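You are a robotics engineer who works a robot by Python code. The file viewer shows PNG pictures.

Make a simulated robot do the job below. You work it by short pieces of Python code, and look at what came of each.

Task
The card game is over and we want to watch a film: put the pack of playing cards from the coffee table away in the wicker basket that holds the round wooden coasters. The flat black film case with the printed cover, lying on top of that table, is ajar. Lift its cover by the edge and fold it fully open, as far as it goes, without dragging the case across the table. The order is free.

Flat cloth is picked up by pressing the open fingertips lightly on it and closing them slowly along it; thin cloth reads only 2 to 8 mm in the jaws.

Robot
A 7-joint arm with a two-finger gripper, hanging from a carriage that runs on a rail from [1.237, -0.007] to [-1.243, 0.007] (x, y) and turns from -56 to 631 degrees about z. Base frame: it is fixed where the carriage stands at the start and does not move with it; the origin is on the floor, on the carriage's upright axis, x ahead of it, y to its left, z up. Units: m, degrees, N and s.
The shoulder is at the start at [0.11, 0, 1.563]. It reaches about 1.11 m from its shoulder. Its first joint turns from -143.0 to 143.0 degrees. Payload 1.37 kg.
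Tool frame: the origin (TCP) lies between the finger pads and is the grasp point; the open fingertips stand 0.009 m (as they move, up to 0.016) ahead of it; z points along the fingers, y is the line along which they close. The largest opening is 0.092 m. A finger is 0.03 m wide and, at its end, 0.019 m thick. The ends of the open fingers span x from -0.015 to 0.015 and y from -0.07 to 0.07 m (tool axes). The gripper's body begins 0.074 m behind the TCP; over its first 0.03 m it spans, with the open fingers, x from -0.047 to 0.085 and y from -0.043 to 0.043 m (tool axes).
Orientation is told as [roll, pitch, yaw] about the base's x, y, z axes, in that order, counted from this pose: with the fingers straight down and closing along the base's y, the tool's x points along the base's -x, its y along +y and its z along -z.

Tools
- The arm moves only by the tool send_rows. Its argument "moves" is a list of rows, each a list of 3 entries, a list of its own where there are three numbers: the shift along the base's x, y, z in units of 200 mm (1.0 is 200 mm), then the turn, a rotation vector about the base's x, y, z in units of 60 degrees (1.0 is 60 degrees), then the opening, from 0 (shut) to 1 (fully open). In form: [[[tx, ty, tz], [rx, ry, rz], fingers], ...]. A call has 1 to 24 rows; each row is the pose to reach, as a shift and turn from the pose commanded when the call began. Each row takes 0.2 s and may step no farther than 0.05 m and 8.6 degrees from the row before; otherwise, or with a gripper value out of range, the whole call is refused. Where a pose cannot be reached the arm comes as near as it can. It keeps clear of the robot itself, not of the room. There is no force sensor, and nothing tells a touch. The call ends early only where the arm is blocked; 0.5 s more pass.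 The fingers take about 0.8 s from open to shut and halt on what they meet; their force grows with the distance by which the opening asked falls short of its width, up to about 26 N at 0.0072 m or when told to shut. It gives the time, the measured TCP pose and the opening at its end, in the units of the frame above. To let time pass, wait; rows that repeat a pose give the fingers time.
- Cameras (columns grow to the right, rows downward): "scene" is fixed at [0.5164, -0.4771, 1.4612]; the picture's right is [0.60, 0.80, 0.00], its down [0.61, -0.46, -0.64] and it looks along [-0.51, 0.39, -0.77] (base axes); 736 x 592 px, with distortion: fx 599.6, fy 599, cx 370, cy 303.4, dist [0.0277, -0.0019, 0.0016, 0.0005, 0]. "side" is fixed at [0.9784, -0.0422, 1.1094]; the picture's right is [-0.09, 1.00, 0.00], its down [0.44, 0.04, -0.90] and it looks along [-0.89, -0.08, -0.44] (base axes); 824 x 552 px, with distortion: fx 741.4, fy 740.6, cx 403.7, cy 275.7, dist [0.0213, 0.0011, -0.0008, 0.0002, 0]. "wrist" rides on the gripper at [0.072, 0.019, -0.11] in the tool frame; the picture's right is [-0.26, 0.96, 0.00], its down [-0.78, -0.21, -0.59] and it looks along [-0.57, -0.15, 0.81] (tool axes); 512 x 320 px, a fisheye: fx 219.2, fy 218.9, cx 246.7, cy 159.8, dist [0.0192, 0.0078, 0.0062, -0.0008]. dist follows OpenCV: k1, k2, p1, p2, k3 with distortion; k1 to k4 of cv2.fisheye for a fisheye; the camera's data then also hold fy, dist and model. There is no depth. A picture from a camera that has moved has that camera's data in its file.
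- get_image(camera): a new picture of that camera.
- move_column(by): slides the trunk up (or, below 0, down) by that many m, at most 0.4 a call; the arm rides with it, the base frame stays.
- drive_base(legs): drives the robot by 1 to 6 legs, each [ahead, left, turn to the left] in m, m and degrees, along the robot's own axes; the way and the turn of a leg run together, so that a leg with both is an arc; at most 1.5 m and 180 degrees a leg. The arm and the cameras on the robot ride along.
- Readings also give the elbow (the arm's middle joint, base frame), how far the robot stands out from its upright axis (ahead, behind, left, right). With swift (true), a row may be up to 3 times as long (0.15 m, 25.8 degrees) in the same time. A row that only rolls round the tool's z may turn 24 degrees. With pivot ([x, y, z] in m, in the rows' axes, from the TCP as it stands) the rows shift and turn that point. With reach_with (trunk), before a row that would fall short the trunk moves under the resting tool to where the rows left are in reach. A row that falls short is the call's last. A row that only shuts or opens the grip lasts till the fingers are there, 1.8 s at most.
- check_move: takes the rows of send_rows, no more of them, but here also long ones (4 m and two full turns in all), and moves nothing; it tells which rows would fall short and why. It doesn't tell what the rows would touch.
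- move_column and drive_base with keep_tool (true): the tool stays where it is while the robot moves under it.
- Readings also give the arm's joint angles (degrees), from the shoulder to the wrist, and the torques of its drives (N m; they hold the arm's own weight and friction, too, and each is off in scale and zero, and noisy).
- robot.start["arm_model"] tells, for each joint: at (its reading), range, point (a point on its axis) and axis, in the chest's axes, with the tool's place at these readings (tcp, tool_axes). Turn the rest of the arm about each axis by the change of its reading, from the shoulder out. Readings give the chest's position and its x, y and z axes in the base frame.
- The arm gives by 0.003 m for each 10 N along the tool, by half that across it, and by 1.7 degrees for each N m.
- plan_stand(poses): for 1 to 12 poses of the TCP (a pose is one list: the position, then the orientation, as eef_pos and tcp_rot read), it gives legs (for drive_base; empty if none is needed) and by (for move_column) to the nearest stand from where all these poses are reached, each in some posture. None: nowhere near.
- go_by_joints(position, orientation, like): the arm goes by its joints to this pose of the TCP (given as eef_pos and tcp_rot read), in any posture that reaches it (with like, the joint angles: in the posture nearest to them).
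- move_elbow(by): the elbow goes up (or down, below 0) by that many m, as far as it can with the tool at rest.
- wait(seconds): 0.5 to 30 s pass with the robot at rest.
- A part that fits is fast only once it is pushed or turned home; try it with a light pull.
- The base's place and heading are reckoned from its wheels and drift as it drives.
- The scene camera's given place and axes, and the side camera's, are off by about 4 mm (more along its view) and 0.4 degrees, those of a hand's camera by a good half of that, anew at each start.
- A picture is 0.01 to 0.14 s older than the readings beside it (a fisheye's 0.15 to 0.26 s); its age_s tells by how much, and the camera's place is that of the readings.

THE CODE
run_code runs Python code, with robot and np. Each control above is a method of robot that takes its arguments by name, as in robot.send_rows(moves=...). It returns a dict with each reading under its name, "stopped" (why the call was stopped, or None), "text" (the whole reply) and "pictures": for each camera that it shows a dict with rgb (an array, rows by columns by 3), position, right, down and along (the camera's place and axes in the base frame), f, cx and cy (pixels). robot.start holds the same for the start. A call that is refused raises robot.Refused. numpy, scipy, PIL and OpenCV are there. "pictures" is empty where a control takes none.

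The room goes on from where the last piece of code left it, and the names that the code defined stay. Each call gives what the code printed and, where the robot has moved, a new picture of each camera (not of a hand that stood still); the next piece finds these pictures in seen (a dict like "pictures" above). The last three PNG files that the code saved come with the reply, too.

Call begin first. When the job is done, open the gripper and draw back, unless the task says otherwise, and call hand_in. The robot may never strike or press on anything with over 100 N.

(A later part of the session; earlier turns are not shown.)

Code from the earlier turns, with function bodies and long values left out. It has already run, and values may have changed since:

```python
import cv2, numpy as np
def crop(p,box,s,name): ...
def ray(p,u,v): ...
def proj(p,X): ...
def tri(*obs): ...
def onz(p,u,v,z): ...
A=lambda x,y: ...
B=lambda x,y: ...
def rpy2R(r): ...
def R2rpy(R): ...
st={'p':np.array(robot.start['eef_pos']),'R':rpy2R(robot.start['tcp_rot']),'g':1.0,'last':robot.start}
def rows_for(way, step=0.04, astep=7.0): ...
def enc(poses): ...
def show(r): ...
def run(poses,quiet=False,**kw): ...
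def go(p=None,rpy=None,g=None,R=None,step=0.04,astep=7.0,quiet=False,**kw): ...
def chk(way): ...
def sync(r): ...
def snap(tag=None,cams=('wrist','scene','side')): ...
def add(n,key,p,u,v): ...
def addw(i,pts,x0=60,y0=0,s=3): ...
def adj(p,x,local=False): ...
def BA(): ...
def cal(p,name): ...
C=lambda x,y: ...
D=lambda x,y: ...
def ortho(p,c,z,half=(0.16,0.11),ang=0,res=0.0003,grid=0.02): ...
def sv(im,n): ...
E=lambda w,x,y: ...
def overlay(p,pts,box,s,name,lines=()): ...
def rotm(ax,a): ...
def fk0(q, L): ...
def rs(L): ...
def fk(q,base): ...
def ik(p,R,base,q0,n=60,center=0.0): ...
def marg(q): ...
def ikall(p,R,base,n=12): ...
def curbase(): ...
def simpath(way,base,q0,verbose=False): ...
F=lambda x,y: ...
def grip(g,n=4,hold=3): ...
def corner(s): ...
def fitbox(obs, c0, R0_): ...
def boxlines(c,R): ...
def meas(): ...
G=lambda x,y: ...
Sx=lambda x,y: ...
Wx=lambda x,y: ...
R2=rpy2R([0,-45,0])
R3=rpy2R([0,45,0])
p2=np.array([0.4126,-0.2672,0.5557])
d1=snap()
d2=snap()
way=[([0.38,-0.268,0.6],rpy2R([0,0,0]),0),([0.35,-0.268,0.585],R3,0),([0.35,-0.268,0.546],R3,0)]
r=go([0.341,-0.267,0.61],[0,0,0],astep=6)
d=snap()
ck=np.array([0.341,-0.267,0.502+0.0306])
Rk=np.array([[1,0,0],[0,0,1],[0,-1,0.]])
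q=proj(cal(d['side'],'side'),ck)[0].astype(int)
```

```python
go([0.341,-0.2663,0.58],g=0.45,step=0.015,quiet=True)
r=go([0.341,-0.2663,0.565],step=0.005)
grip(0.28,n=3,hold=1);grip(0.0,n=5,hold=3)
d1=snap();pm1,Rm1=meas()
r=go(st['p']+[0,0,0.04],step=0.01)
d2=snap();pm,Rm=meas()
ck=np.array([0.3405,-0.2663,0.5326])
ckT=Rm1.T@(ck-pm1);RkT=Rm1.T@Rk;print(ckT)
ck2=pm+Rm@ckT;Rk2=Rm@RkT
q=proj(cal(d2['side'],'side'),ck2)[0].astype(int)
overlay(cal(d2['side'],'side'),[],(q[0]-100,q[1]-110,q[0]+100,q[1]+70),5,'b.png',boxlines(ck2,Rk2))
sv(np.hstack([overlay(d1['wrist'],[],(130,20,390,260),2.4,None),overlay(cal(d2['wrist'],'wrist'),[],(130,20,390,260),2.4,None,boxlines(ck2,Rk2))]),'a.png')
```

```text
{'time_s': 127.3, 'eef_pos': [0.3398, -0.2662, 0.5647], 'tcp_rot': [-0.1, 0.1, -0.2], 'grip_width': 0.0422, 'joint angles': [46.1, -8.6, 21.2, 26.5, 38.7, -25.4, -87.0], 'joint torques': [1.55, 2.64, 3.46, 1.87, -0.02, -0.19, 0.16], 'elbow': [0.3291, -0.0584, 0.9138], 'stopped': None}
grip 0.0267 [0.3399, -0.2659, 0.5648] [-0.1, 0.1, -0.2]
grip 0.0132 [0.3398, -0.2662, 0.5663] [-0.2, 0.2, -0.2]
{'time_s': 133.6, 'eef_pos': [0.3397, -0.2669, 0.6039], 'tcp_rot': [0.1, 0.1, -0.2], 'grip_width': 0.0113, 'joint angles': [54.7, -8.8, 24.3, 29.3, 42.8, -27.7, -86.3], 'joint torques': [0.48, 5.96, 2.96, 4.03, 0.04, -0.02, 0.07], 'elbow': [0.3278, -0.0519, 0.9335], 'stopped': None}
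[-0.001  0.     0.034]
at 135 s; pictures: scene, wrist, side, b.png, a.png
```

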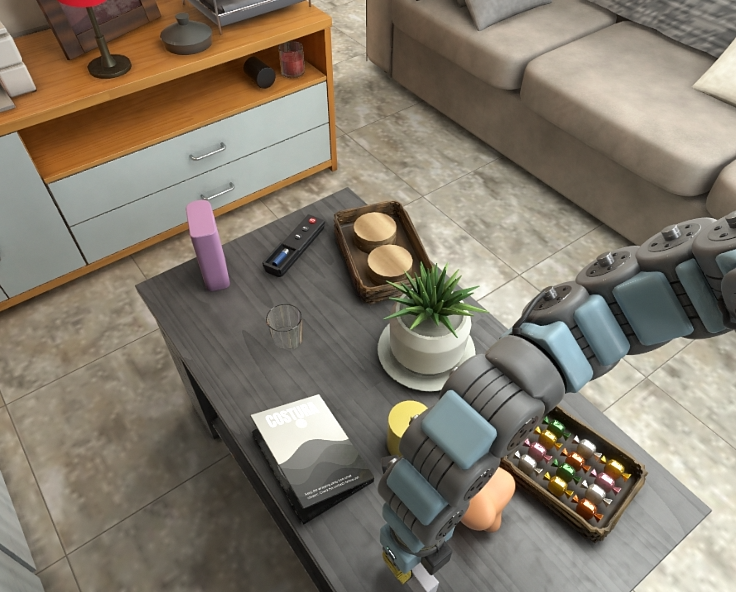

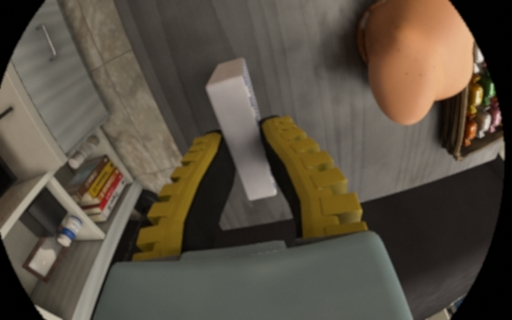

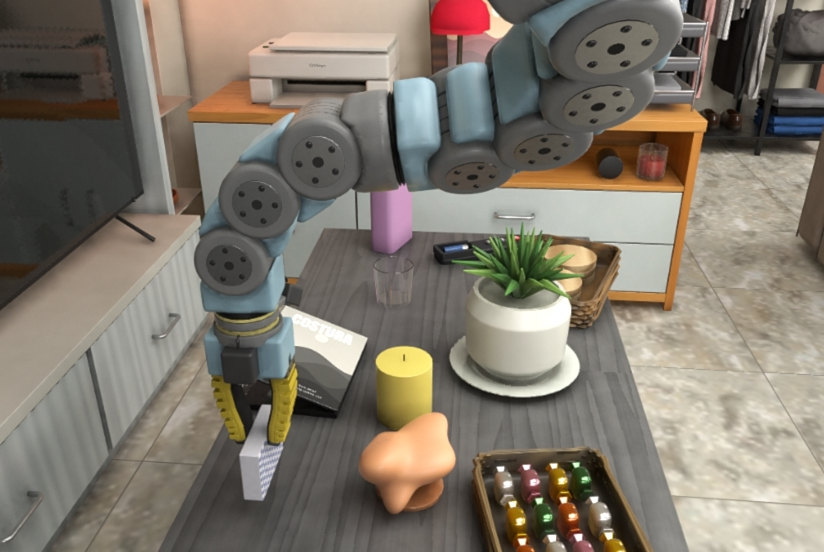

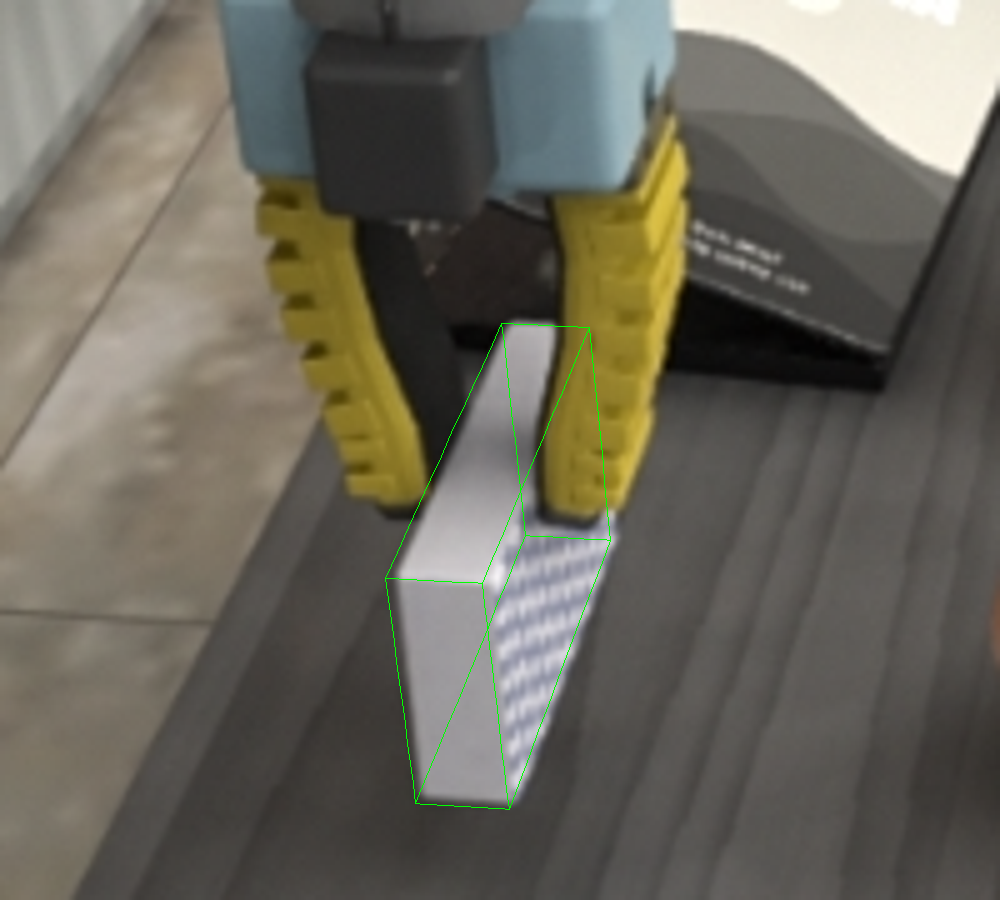

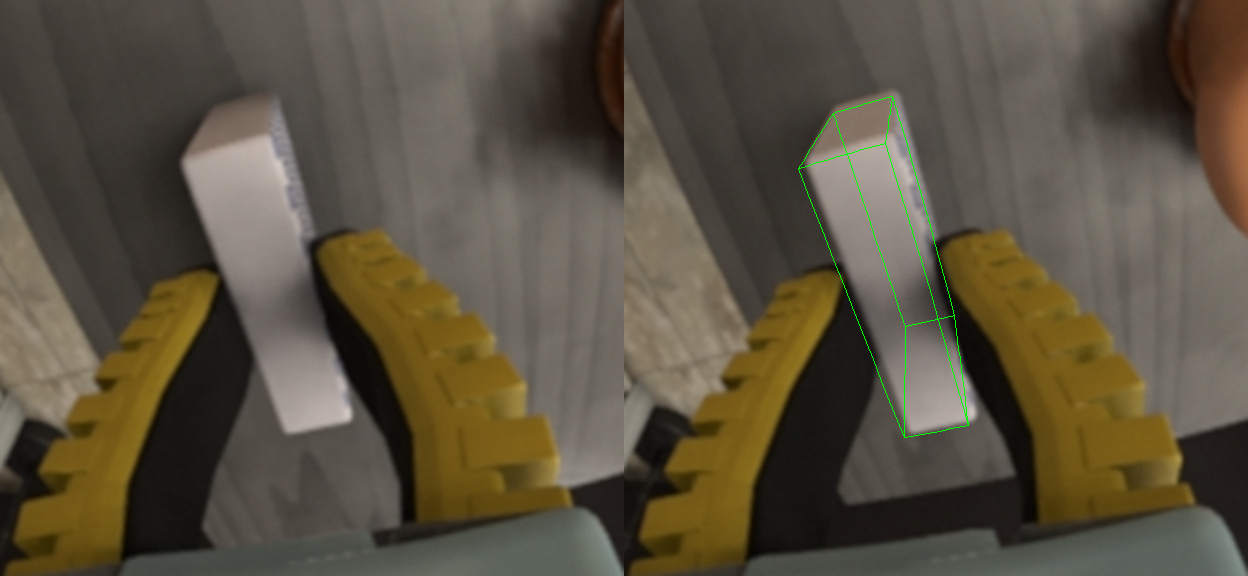

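```python
ckT=ckT+[0,0.001,0]
r=robot.move_column(by=0.17);sync(r)
h=np.radians(r['robot x, y, heading'][2]);dx=-0.55
r=robot.drive_base(legs=[[dx*np.cos(h),-dx*np.sin(h),0]]);show(r);sync(r);st['g']=0
print(r['robot x, y, heading'],r['chest position'])
eb1=np.array([np.cos(np.radians(-20)),np.sin(np.radians(-20)),0]);eb2=np.array([-eb1[1],eb1[0],0]);cb=np.array([-0.223,0.117,0])
tg=cb+0.002*eb1-0.0595*eb2;print(tg)
Rb=rpy2R([0,0,-20])
for base in [(-0.45,-52,1.45),(-0.55,-52,1.45),(-0.55,-52,1.4),(-0.55,-52,1.5)]:
    q0,e=ik(st['p'],st['R'],base,[-30,-8,24,25,43,-27,-40],center=0.3)
    print(base,q0.round(),simpath([([-0.24,-0.1,0.72],Rb),(tg+[0,0,0.68],Rb),(tg+[0,0,0.565],Rb)],base,q0,True))
```

```text
{'time_s': 140.4, 'eef_pos': [-0.2094, -0.2623, 0.7749], 'tcp_rot': [0.1, 0.1, -0.1], 'grip_width': 0.0113, 'joint angles': [55.1, -8.8, 24.6, 29.4, 43.2, -27.7, -86.2], 'joint torques': [0.6, 5.54, 3.18, 3.25, -0.07, 0.08, 0.14], 'elbow': [-0.2242, -0.0479, 1.1035], 'stopped': None}
[-0.1411, 0.0025, -51.8] [-0.1422, 0.001, 1.5186]
[-0.241  0.06   0.   ]
[-0.24 -0.1   0.72] [  0.   0. -20.] [-54. -12.  23.  33.  35. -29.  52.] 0.14 0.0 elbow [-0.426 -0.215  1.039] wrist [-0.268 -0.117  0.993]
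[-0.241  0.06   0.68 ] [  0.   0. -20.] [-114.   -9.   16.   29.   28.  -29.   95.] 0.19 0.0 elbow [-0.297 -0.151  1.   ] wrist [-0.25   0.029  0.953]
[-0.241  0.06   0.565] [  0.   0. -20.] [-107.   -5.    3.   21.    7.  -22.   74.] 0.24 0.0 elbow [-0.354 -0.094  0.942] wrist [-0.257  0.04   0.841]
(-0.45, -52, 1.45) [-11.  -7.  27.  33.  51. -32.  -7.] (np.float64(0.12), np.float64(0.0), np.float64(0.915))
[-0.24 -0.1   0.72] [  0.   0. -20.] [-64.  -8.  24.  30.  43. -29.  54.] 0.25 0.0 elbow [-0.424 -0.222  1.033] wrist [-0.268 -0.118  0.993]
[-0.241  0.06   0.68 ] [  0.   0. -20.] [-105.   -5.   19.   26.   36.  -28.   81.] 0.26 0.0 elbow [-0.348 -0.129  1.003] wrist [-0.257  0.032  0.953]
[-0.241  0.06   0.565] [  0.   0. -20.] [-104.   -2.    8.   17.   19.  -21.   65.] 0.26 0.0 elbow [-0.374 -0.072  0.947] wrist [-0.259  0.043  0.842]
(-0.55, -52, 1.45) [-33.  -3.  27.  29.  53. -32.   3.] (np.float64(0.19), np.float64(0.0), np.float64(0.918))
[-0.24 -0.1   0.72] [  0.   0. -20.] [-53.  -7.  27.  33.  49. -32.  55.] 0.14 0.0 elbow [-0.426 -0.228  1.008] wrist [-0.27  -0.12   0.991]
[-0.241  0.06   0.68 ] [  0.   0. -20.] [-99.  -6.  24.  29.  44. -30.  86.] 0.23 0.0 elbow [-0.332 -0.143  0.984] wrist [-0.255  0.029  0.952]
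[-0.241  0.06   0.565] [  0.   0. -20.] [-109.   -4.   14.   21.   28.  -25.   74.] 0.23 0.0 elbow [-0.361 -0.105  0.921] wrist [-0.258  0.037  0.84 ]
(-0.55, -52, 1.4) [-25.  -2.  29.  32.  60. -34.   6.] (np.float64(0.13), np.float64(0.0), np.float64(0.902))
[-0.24 -0.1   0.72] [  0.   0. -20.] [-73.  -7.  20.  26.  37. -27.  51.] 0.31 0.0 elbow [-0.422 -0.21   1.056] wrist [-0.266 -0.116  0.994]
[-0.241  0.06   0.68 ] [  0.   0. -20.] [-103.   -4.   12.   23.   24.  -26.   72.] 0.27 0.0 elbow [-0.372 -0.105  1.022] wrist [-0.26   0.037  0.954]
[-0.241  0.06   0.565] [  0.   0. -20.] [-96.   2.   4.  11.  11. -17.  56.] 0.32 0.0 elbow [-0.367 -0.031  0.984] wrist [-0.257  0.049  0.843]
(-0.55, -52, 1.5) [-41.  -4.  24.  26.  47. -29.   0.] (np.float64(0.26), np.float64(0.0), np.float64(0.94))
at 140 s; pictures: scene, wrist, side
```

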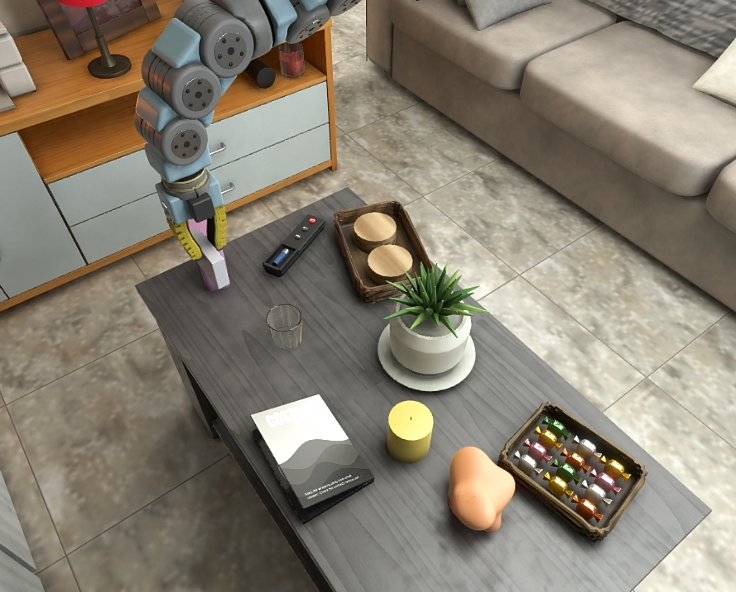

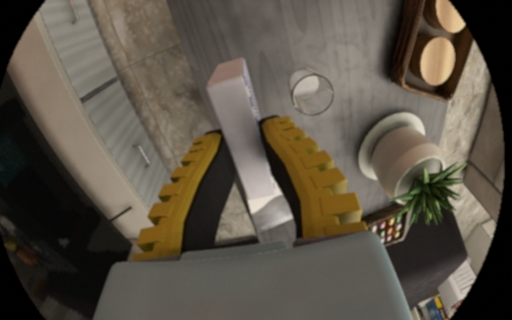

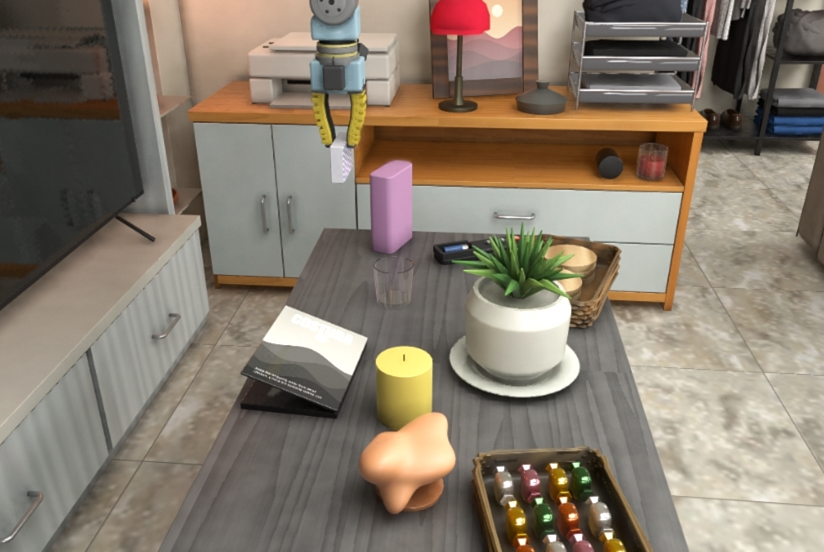

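```python
r=robot.move_column(by=-0.02);sync(r)
h=np.radians(r['robot x, y, heading'][2]);dx=-0.55-r['robot x, y, heading'][0]
r=robot.drive_base(legs=[[dx*np.cos(h),-dx*np.sin(h),0]],keep_tool=True);show(r);sync(r);print(r['robot x, y, heading'])
r=chk([([-0.24,-0.1,0.72],Rb,0),(tg+[0,0,0.66],Rb,0),(tg+[0,0,0.565],Rb,0)])
if r['text'].startswith('every'):
    go([-0.24,-0.1,0.72],R=Rb,step=0.03,quiet=True)
    go(tg+[0,0,0.68],step=0.03,quiet=True);dA=snap()
    r=go(tg+[0,0,0.635],step=0.015)
    d=snap();pm,Rm=meas();ck2=pm+Rm@ckT;Rk2=Rm@RkT
    wa=cal(d['wrist'],'wrist')
    sv(np.vstack([ortho(wa,cb,0.547,half=(0.15,0.10),ang=-20,res=0.0004),ortho(wa,cb,0.506,half=(0.15,0.10),ang=-20,res=0.0004)]),'a.png')
    overlay(wa,[],(100,0,420,260),3.5,'b.png',boxlines(ck2,Rk2)+boxlines(ck2-[0,0,0.063],Rk2))
    s_=cal(d['scene'],'scene');overlay(s_,[],(290,150,450,320),6,'c.png',boxlines(ck2,Rk2));
```

```text
{'time_s': 149.9, 'eef_pos': [-0.2079, -0.2644, 0.755], 'tcp_rot': [0.1, 0.1, -0.1], 'grip_width': 0.0113, 'joint angles': [-14.2, -2.6, -4.8, 26.9, -9.6, -33.2, -40.5], 'joint torques': [0.55, 11.21, -0.35, 4.99, -0.07, -0.07, 0.11], 'elbow': [-0.3785, -0.1139, 1.0344], 'stopped': None}
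[-0.5486, 0.0015, -51.9]
every row is in reach
{'time_s': 154.7, 'eef_pos': [-0.2394, 0.0615, 0.6346], 'tcp_rot': [0.1, 0.0, -19.8], 'grip_width': 0.0113, 'joint angles': [-27.8, -5.4, -20.3, 16.6, -48.3, -18.9, 13.8], 'joint torques': [1.62, 3.51, -5.16, 2.98, 0.04, -0.33, 0.16], 'elbow': [-0.4116, 0.0765, 1.0356], 'stopped': None}
at 156 s; pictures: scene, wrist, side, a.png, b.png, c.png
```

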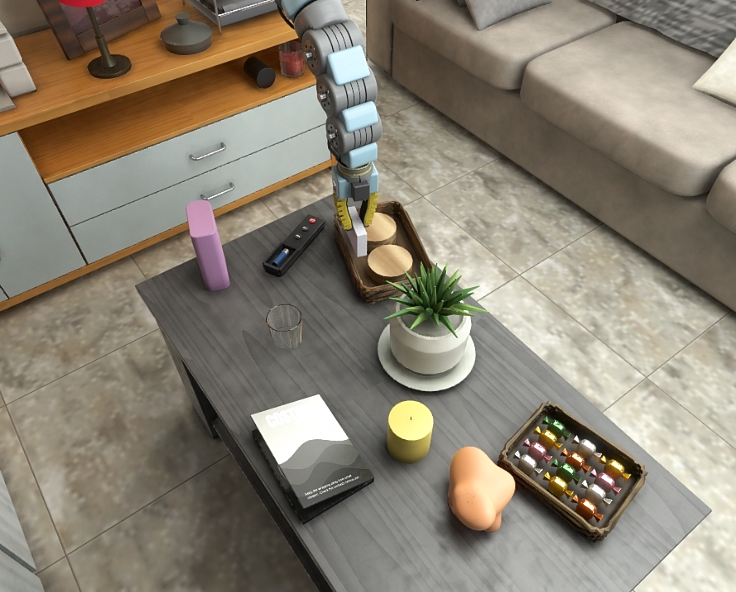

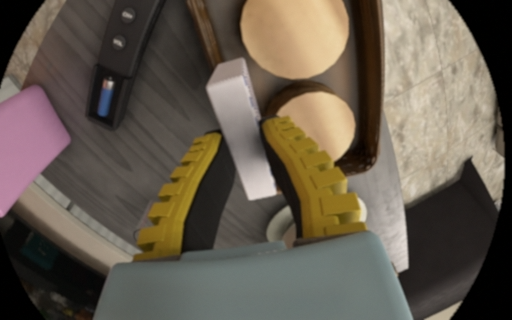

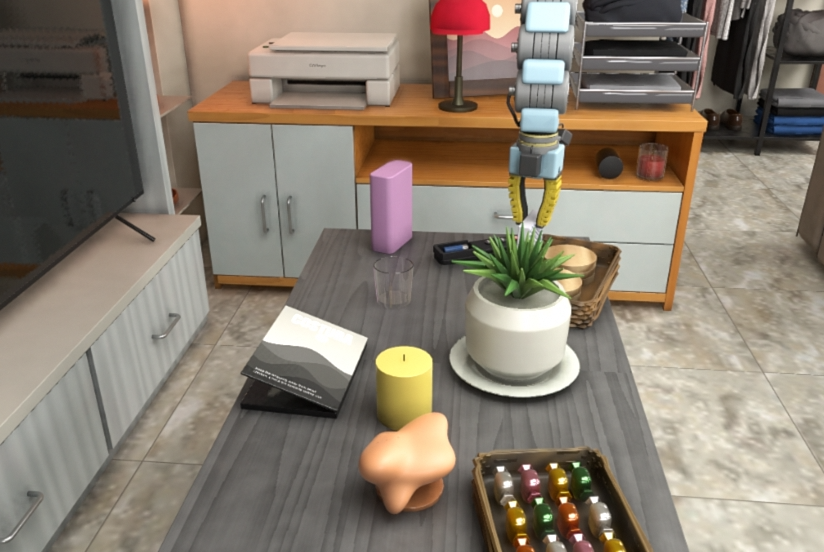

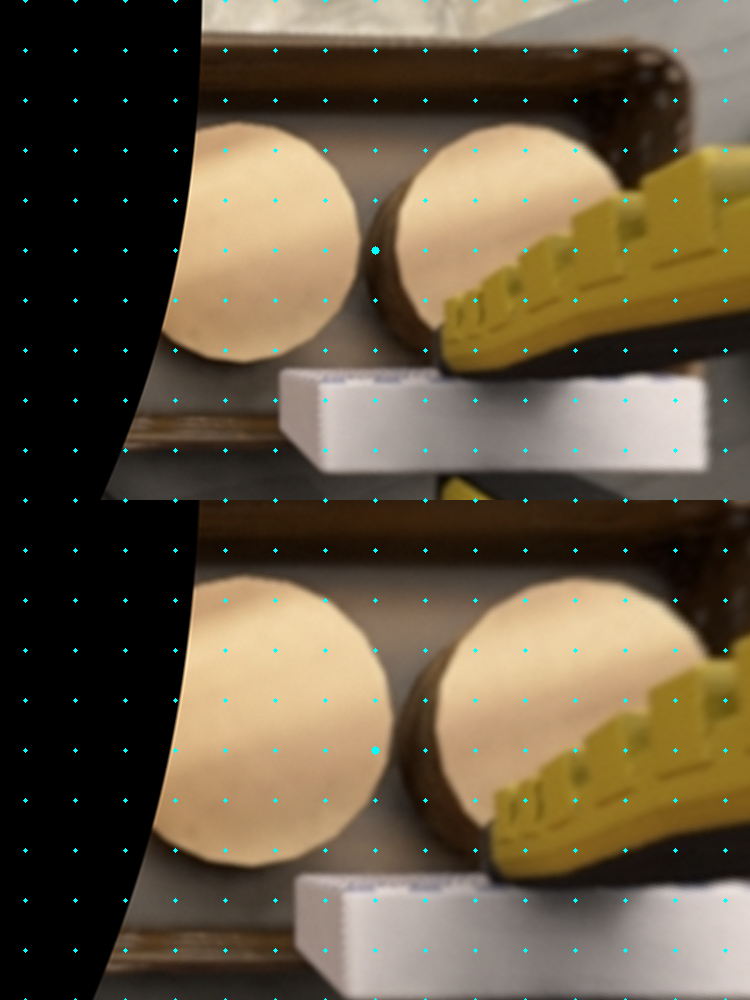

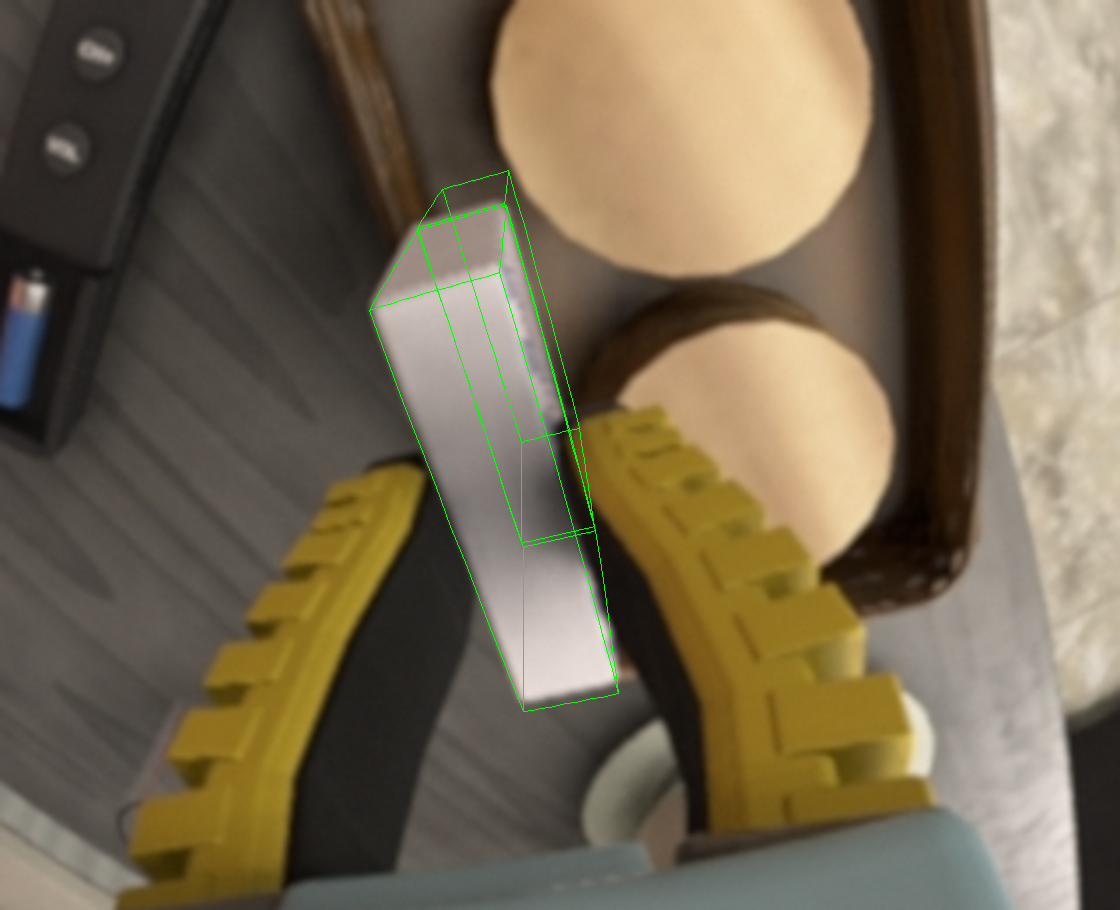

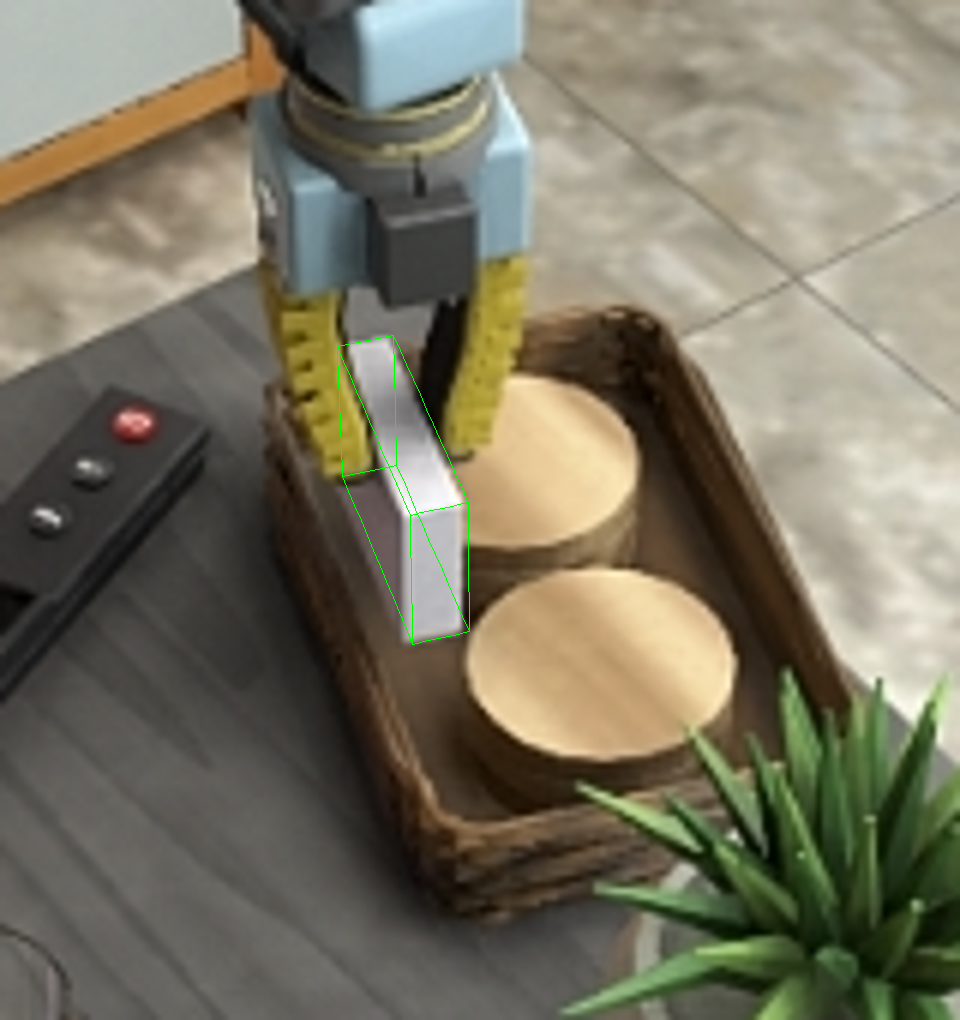

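```python
def uvb(p): return np.array([(p-cb)@eb1,(p-cb)@eb2,p[2]])
tg2=tg-0.001*eb2
go(tg2+[0,0,0.622],[0,0,-20.3],step=0.006,quiet=True);pm,Rm=meas();print(uvb(pm+Rm@ckT),R2rpy(Rm))
def look():
    d=snap();pm,Rm=meas();ck2=pm+Rm@ckT;Rk2=Rm@RkT;print('pack',uvb(ck2),R2rpy(Rm),st['last']['grip_width'])
    overlay(cal(d['wrist'],'wrist'),[],(130,0,390,240),4,'b.png',boxlines(ck2,Rk2))
    overlay(cal(d['scene'],'scene'),[],(310,180,440,310),7,'c.png');return d
e=uvb(pm+Rm@ckT)[1]+0.0584
tg2=tg2-eb2*np.clip(e,-0.002,0.002)*0.7
go(tg2+[0,0,0.607],step=0.004,quiet=True);d=look()
```

```text
[ 0.003 -0.059  0.588] [  0.1   0.1 -20.3]
pack [ 0.001 -0.056  0.573] [  0.1   0.1 -20.3] 0.0113
at 159 s; pictures: scene, wrist, side, b.png, c.png
```

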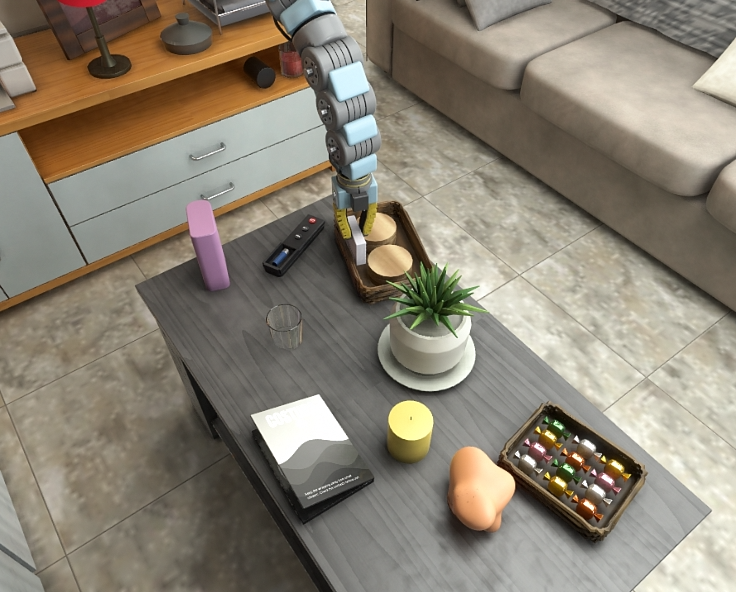

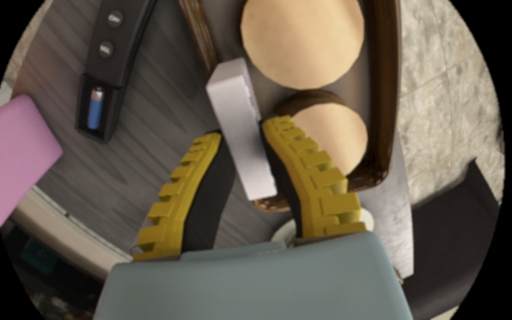

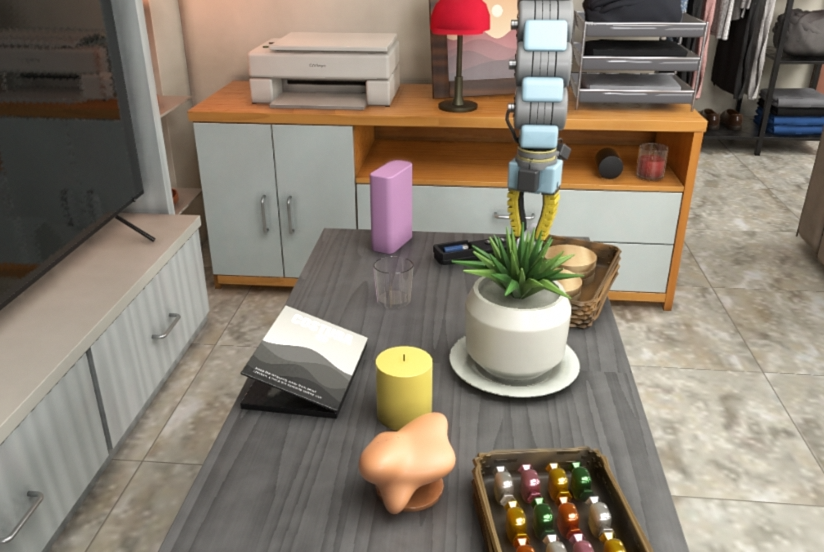

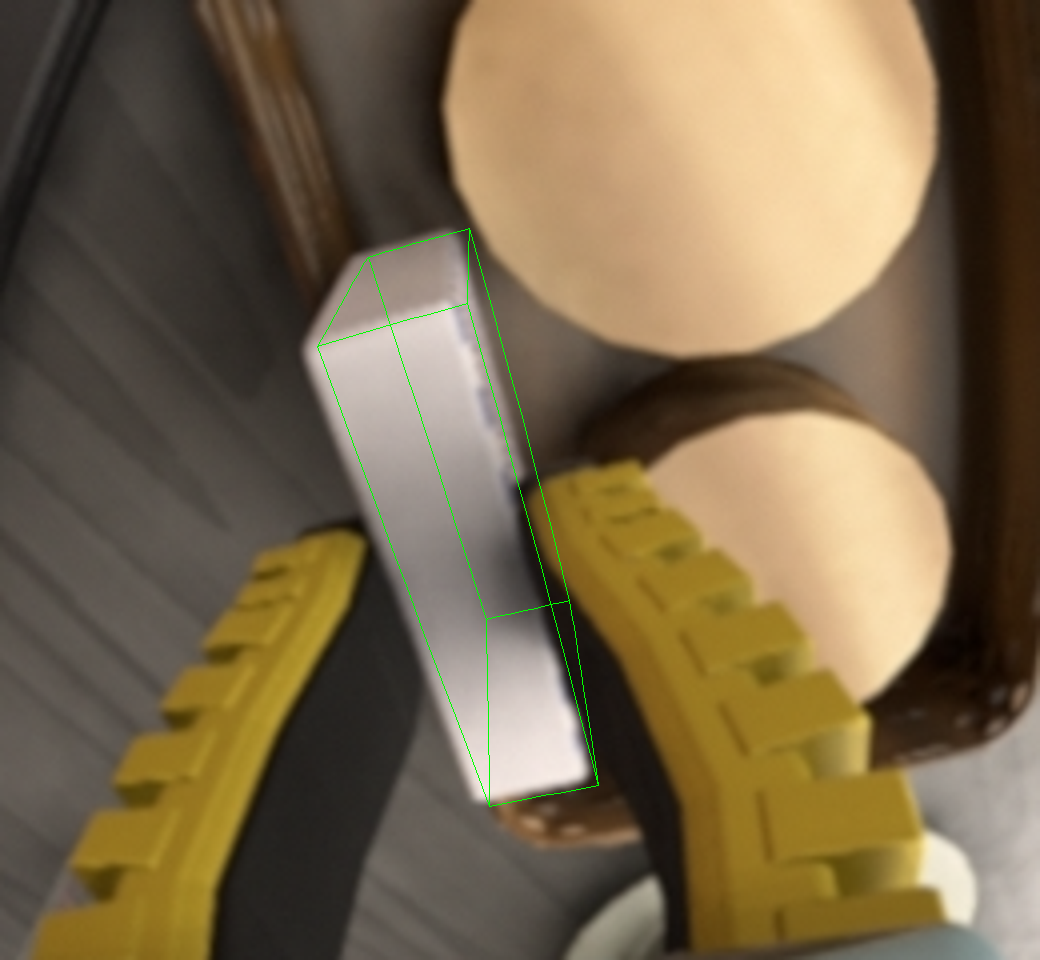

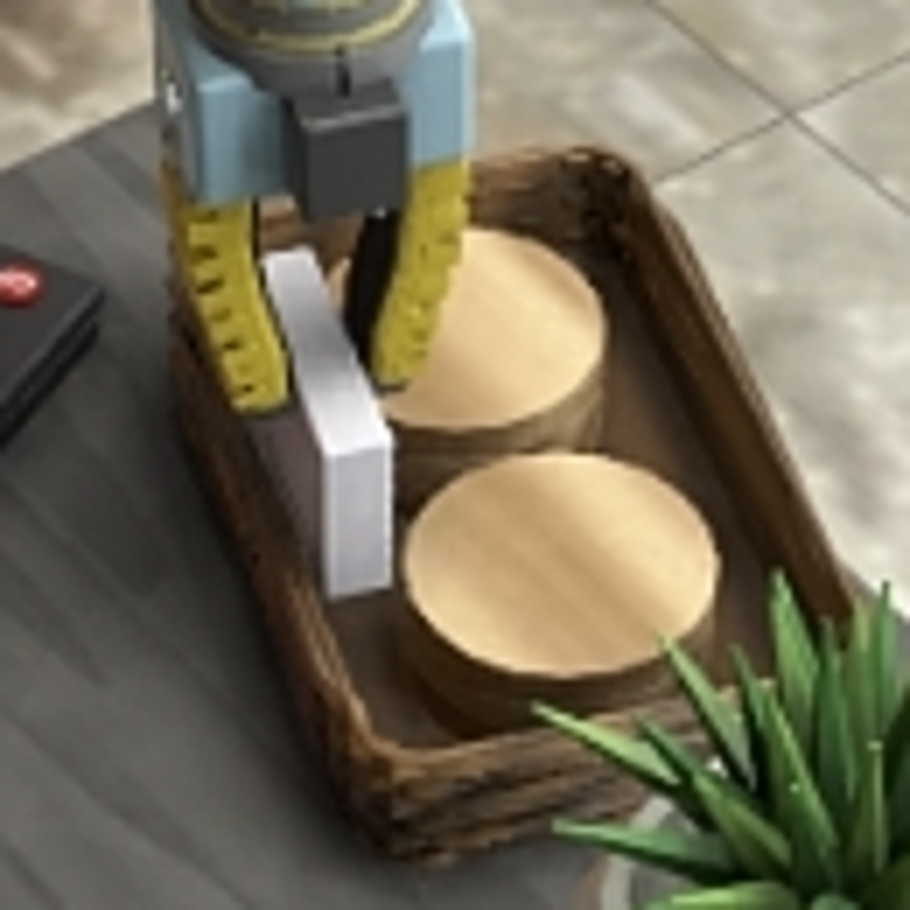

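```python
ims=[overlay(d['wrist'],[],(170,30,330,220),2.5,None)]
for z in (0.592,0.580):
    go(tg2+[0,0,z],step=0.003,quiet=True);d=look();ims.append(overlay(d['wrist'],[],(170,30,330,220),2.5,None))
sv(np.hstack(ims),'a.png')
```

```text
pack [ 0.002 -0.057  0.559] [  0.1   0.1 -20.3] 0.0113
pack [ 0.003 -0.057  0.545] [  0.1   0.1 -20.3] 0.0113
at 164 s; pictures: scene, wrist, side, b.png, c.png, a.png
```

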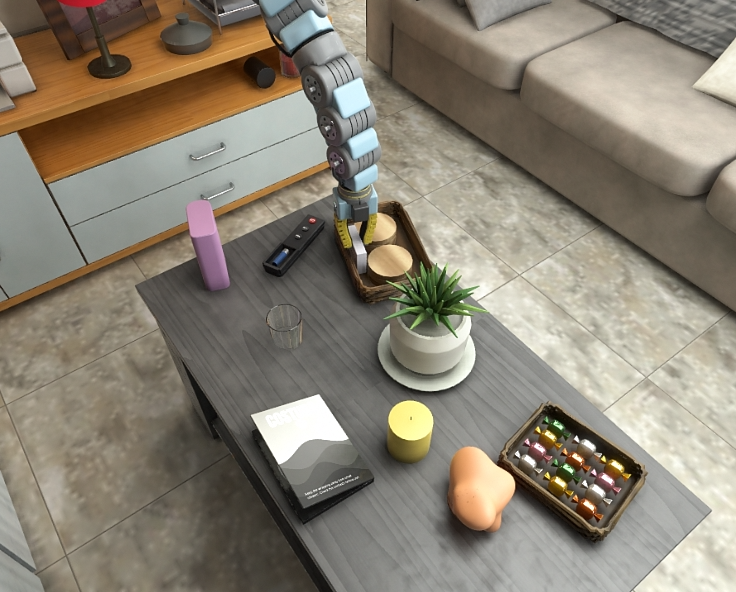

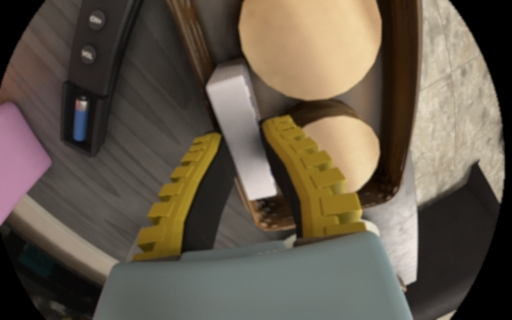

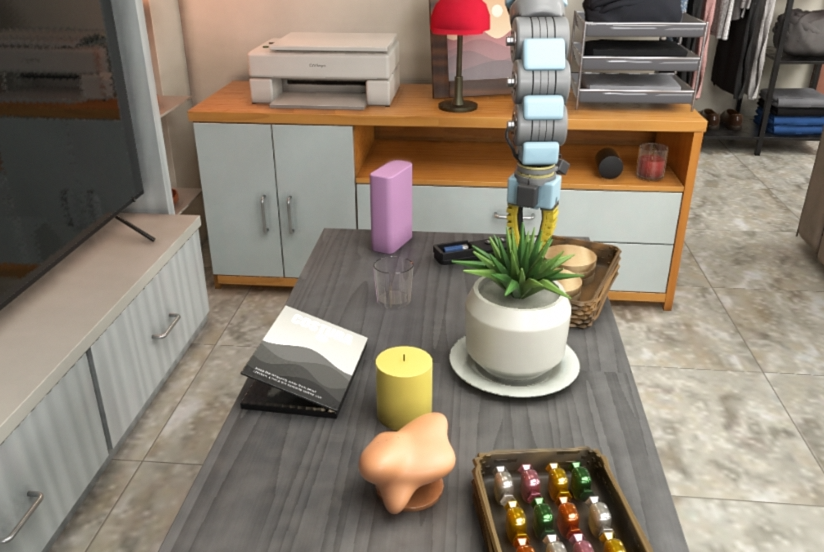

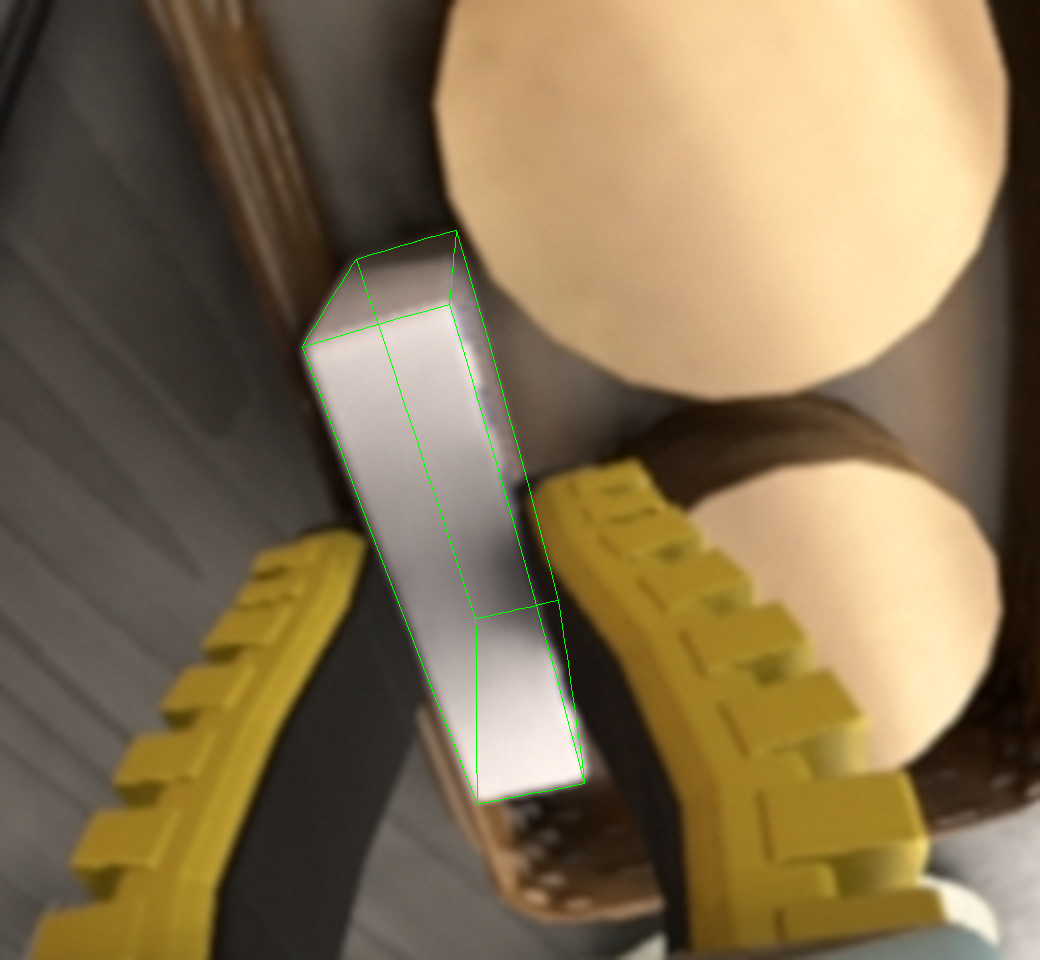

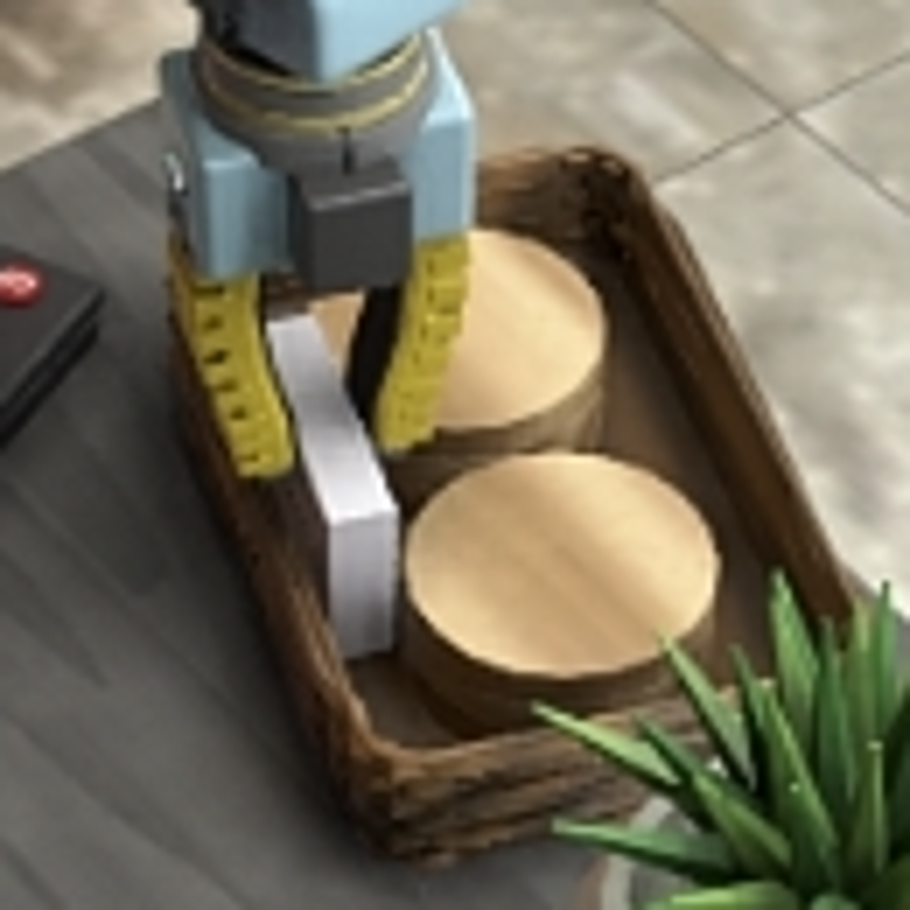

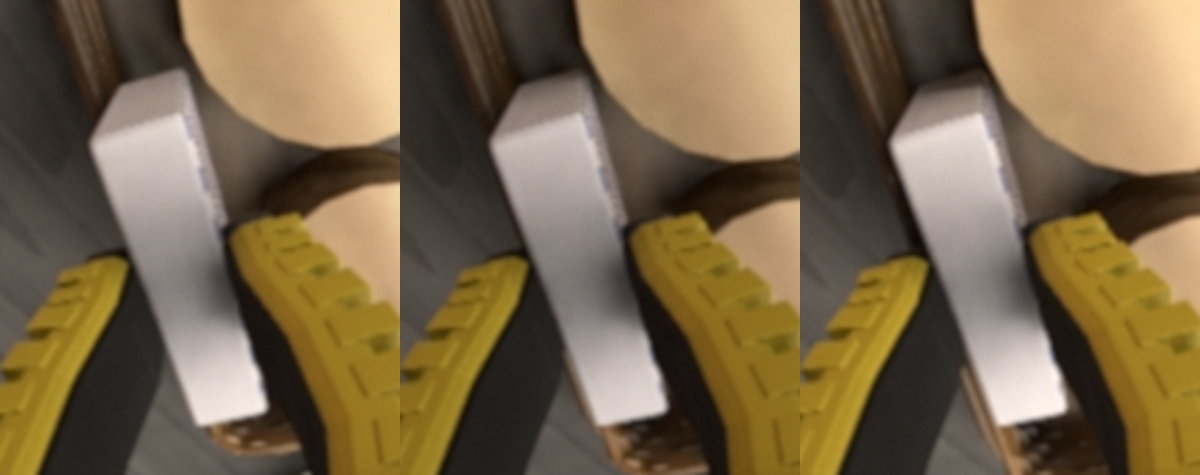

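```python
ims=[]
go(tg2+[0,0,0.571],step=0.002,quiet=True);d=look();ims.append(overlay(d['wrist'],[],(170,30,330,220),2.5,None))
grip(0.26,n=9,hold=2);d=snap();ims.append(overlay(d['wrist'],[],(170,30,330,220),2.5,None))
grip(0.4,n=3,hold=2);d=snap();ims.append(overlay(d['wrist'],[],(170,30,330,220),2.5,None))
sv(np.hstack(ims),'a.png')
go(st['p']+[0,0,0.04],step=0.01,quiet=True)
r=go(st['p']+[0,0.02,0.08],g=1,step=0.02)
d=snap();crop(d['wrist'],(100,0,420,260),3.5,'b.png');crop(d['scene'],(310,180,440,310),7,'c.png')
```

```text
pack [ 0.003 -0.057  0.538] [  0.1   0.2 -20.3] 0.0113
grip 0.0247 [-0.2412, 0.0615, 0.5709] [0.0, -0.2, -20.2]
grip 0.0376 [-0.2414, 0.0616, 0.5708] [0.0, -0.2, -20.2]
{'time_s': 173.8, 'eef_pos': [-0.2408, 0.0814, 0.691], 'tcp_rot': [0.0, -0.1, -20.3], 'grip_width': 0.0921, 'joint angles': [-33.7, -7.4, -26.7, 20.2, -57.0, -20.7, 10.4], 'joint torques': [1.41, 3.31, -4.68, 1.92, 0.03, -0.12, 0.13], 'elbow': [-0.4225, 0.1146, 1.0782], 'stopped': None}
at 174 s; pictures: scene, wrist, side, a.png, b.png, c.png
```

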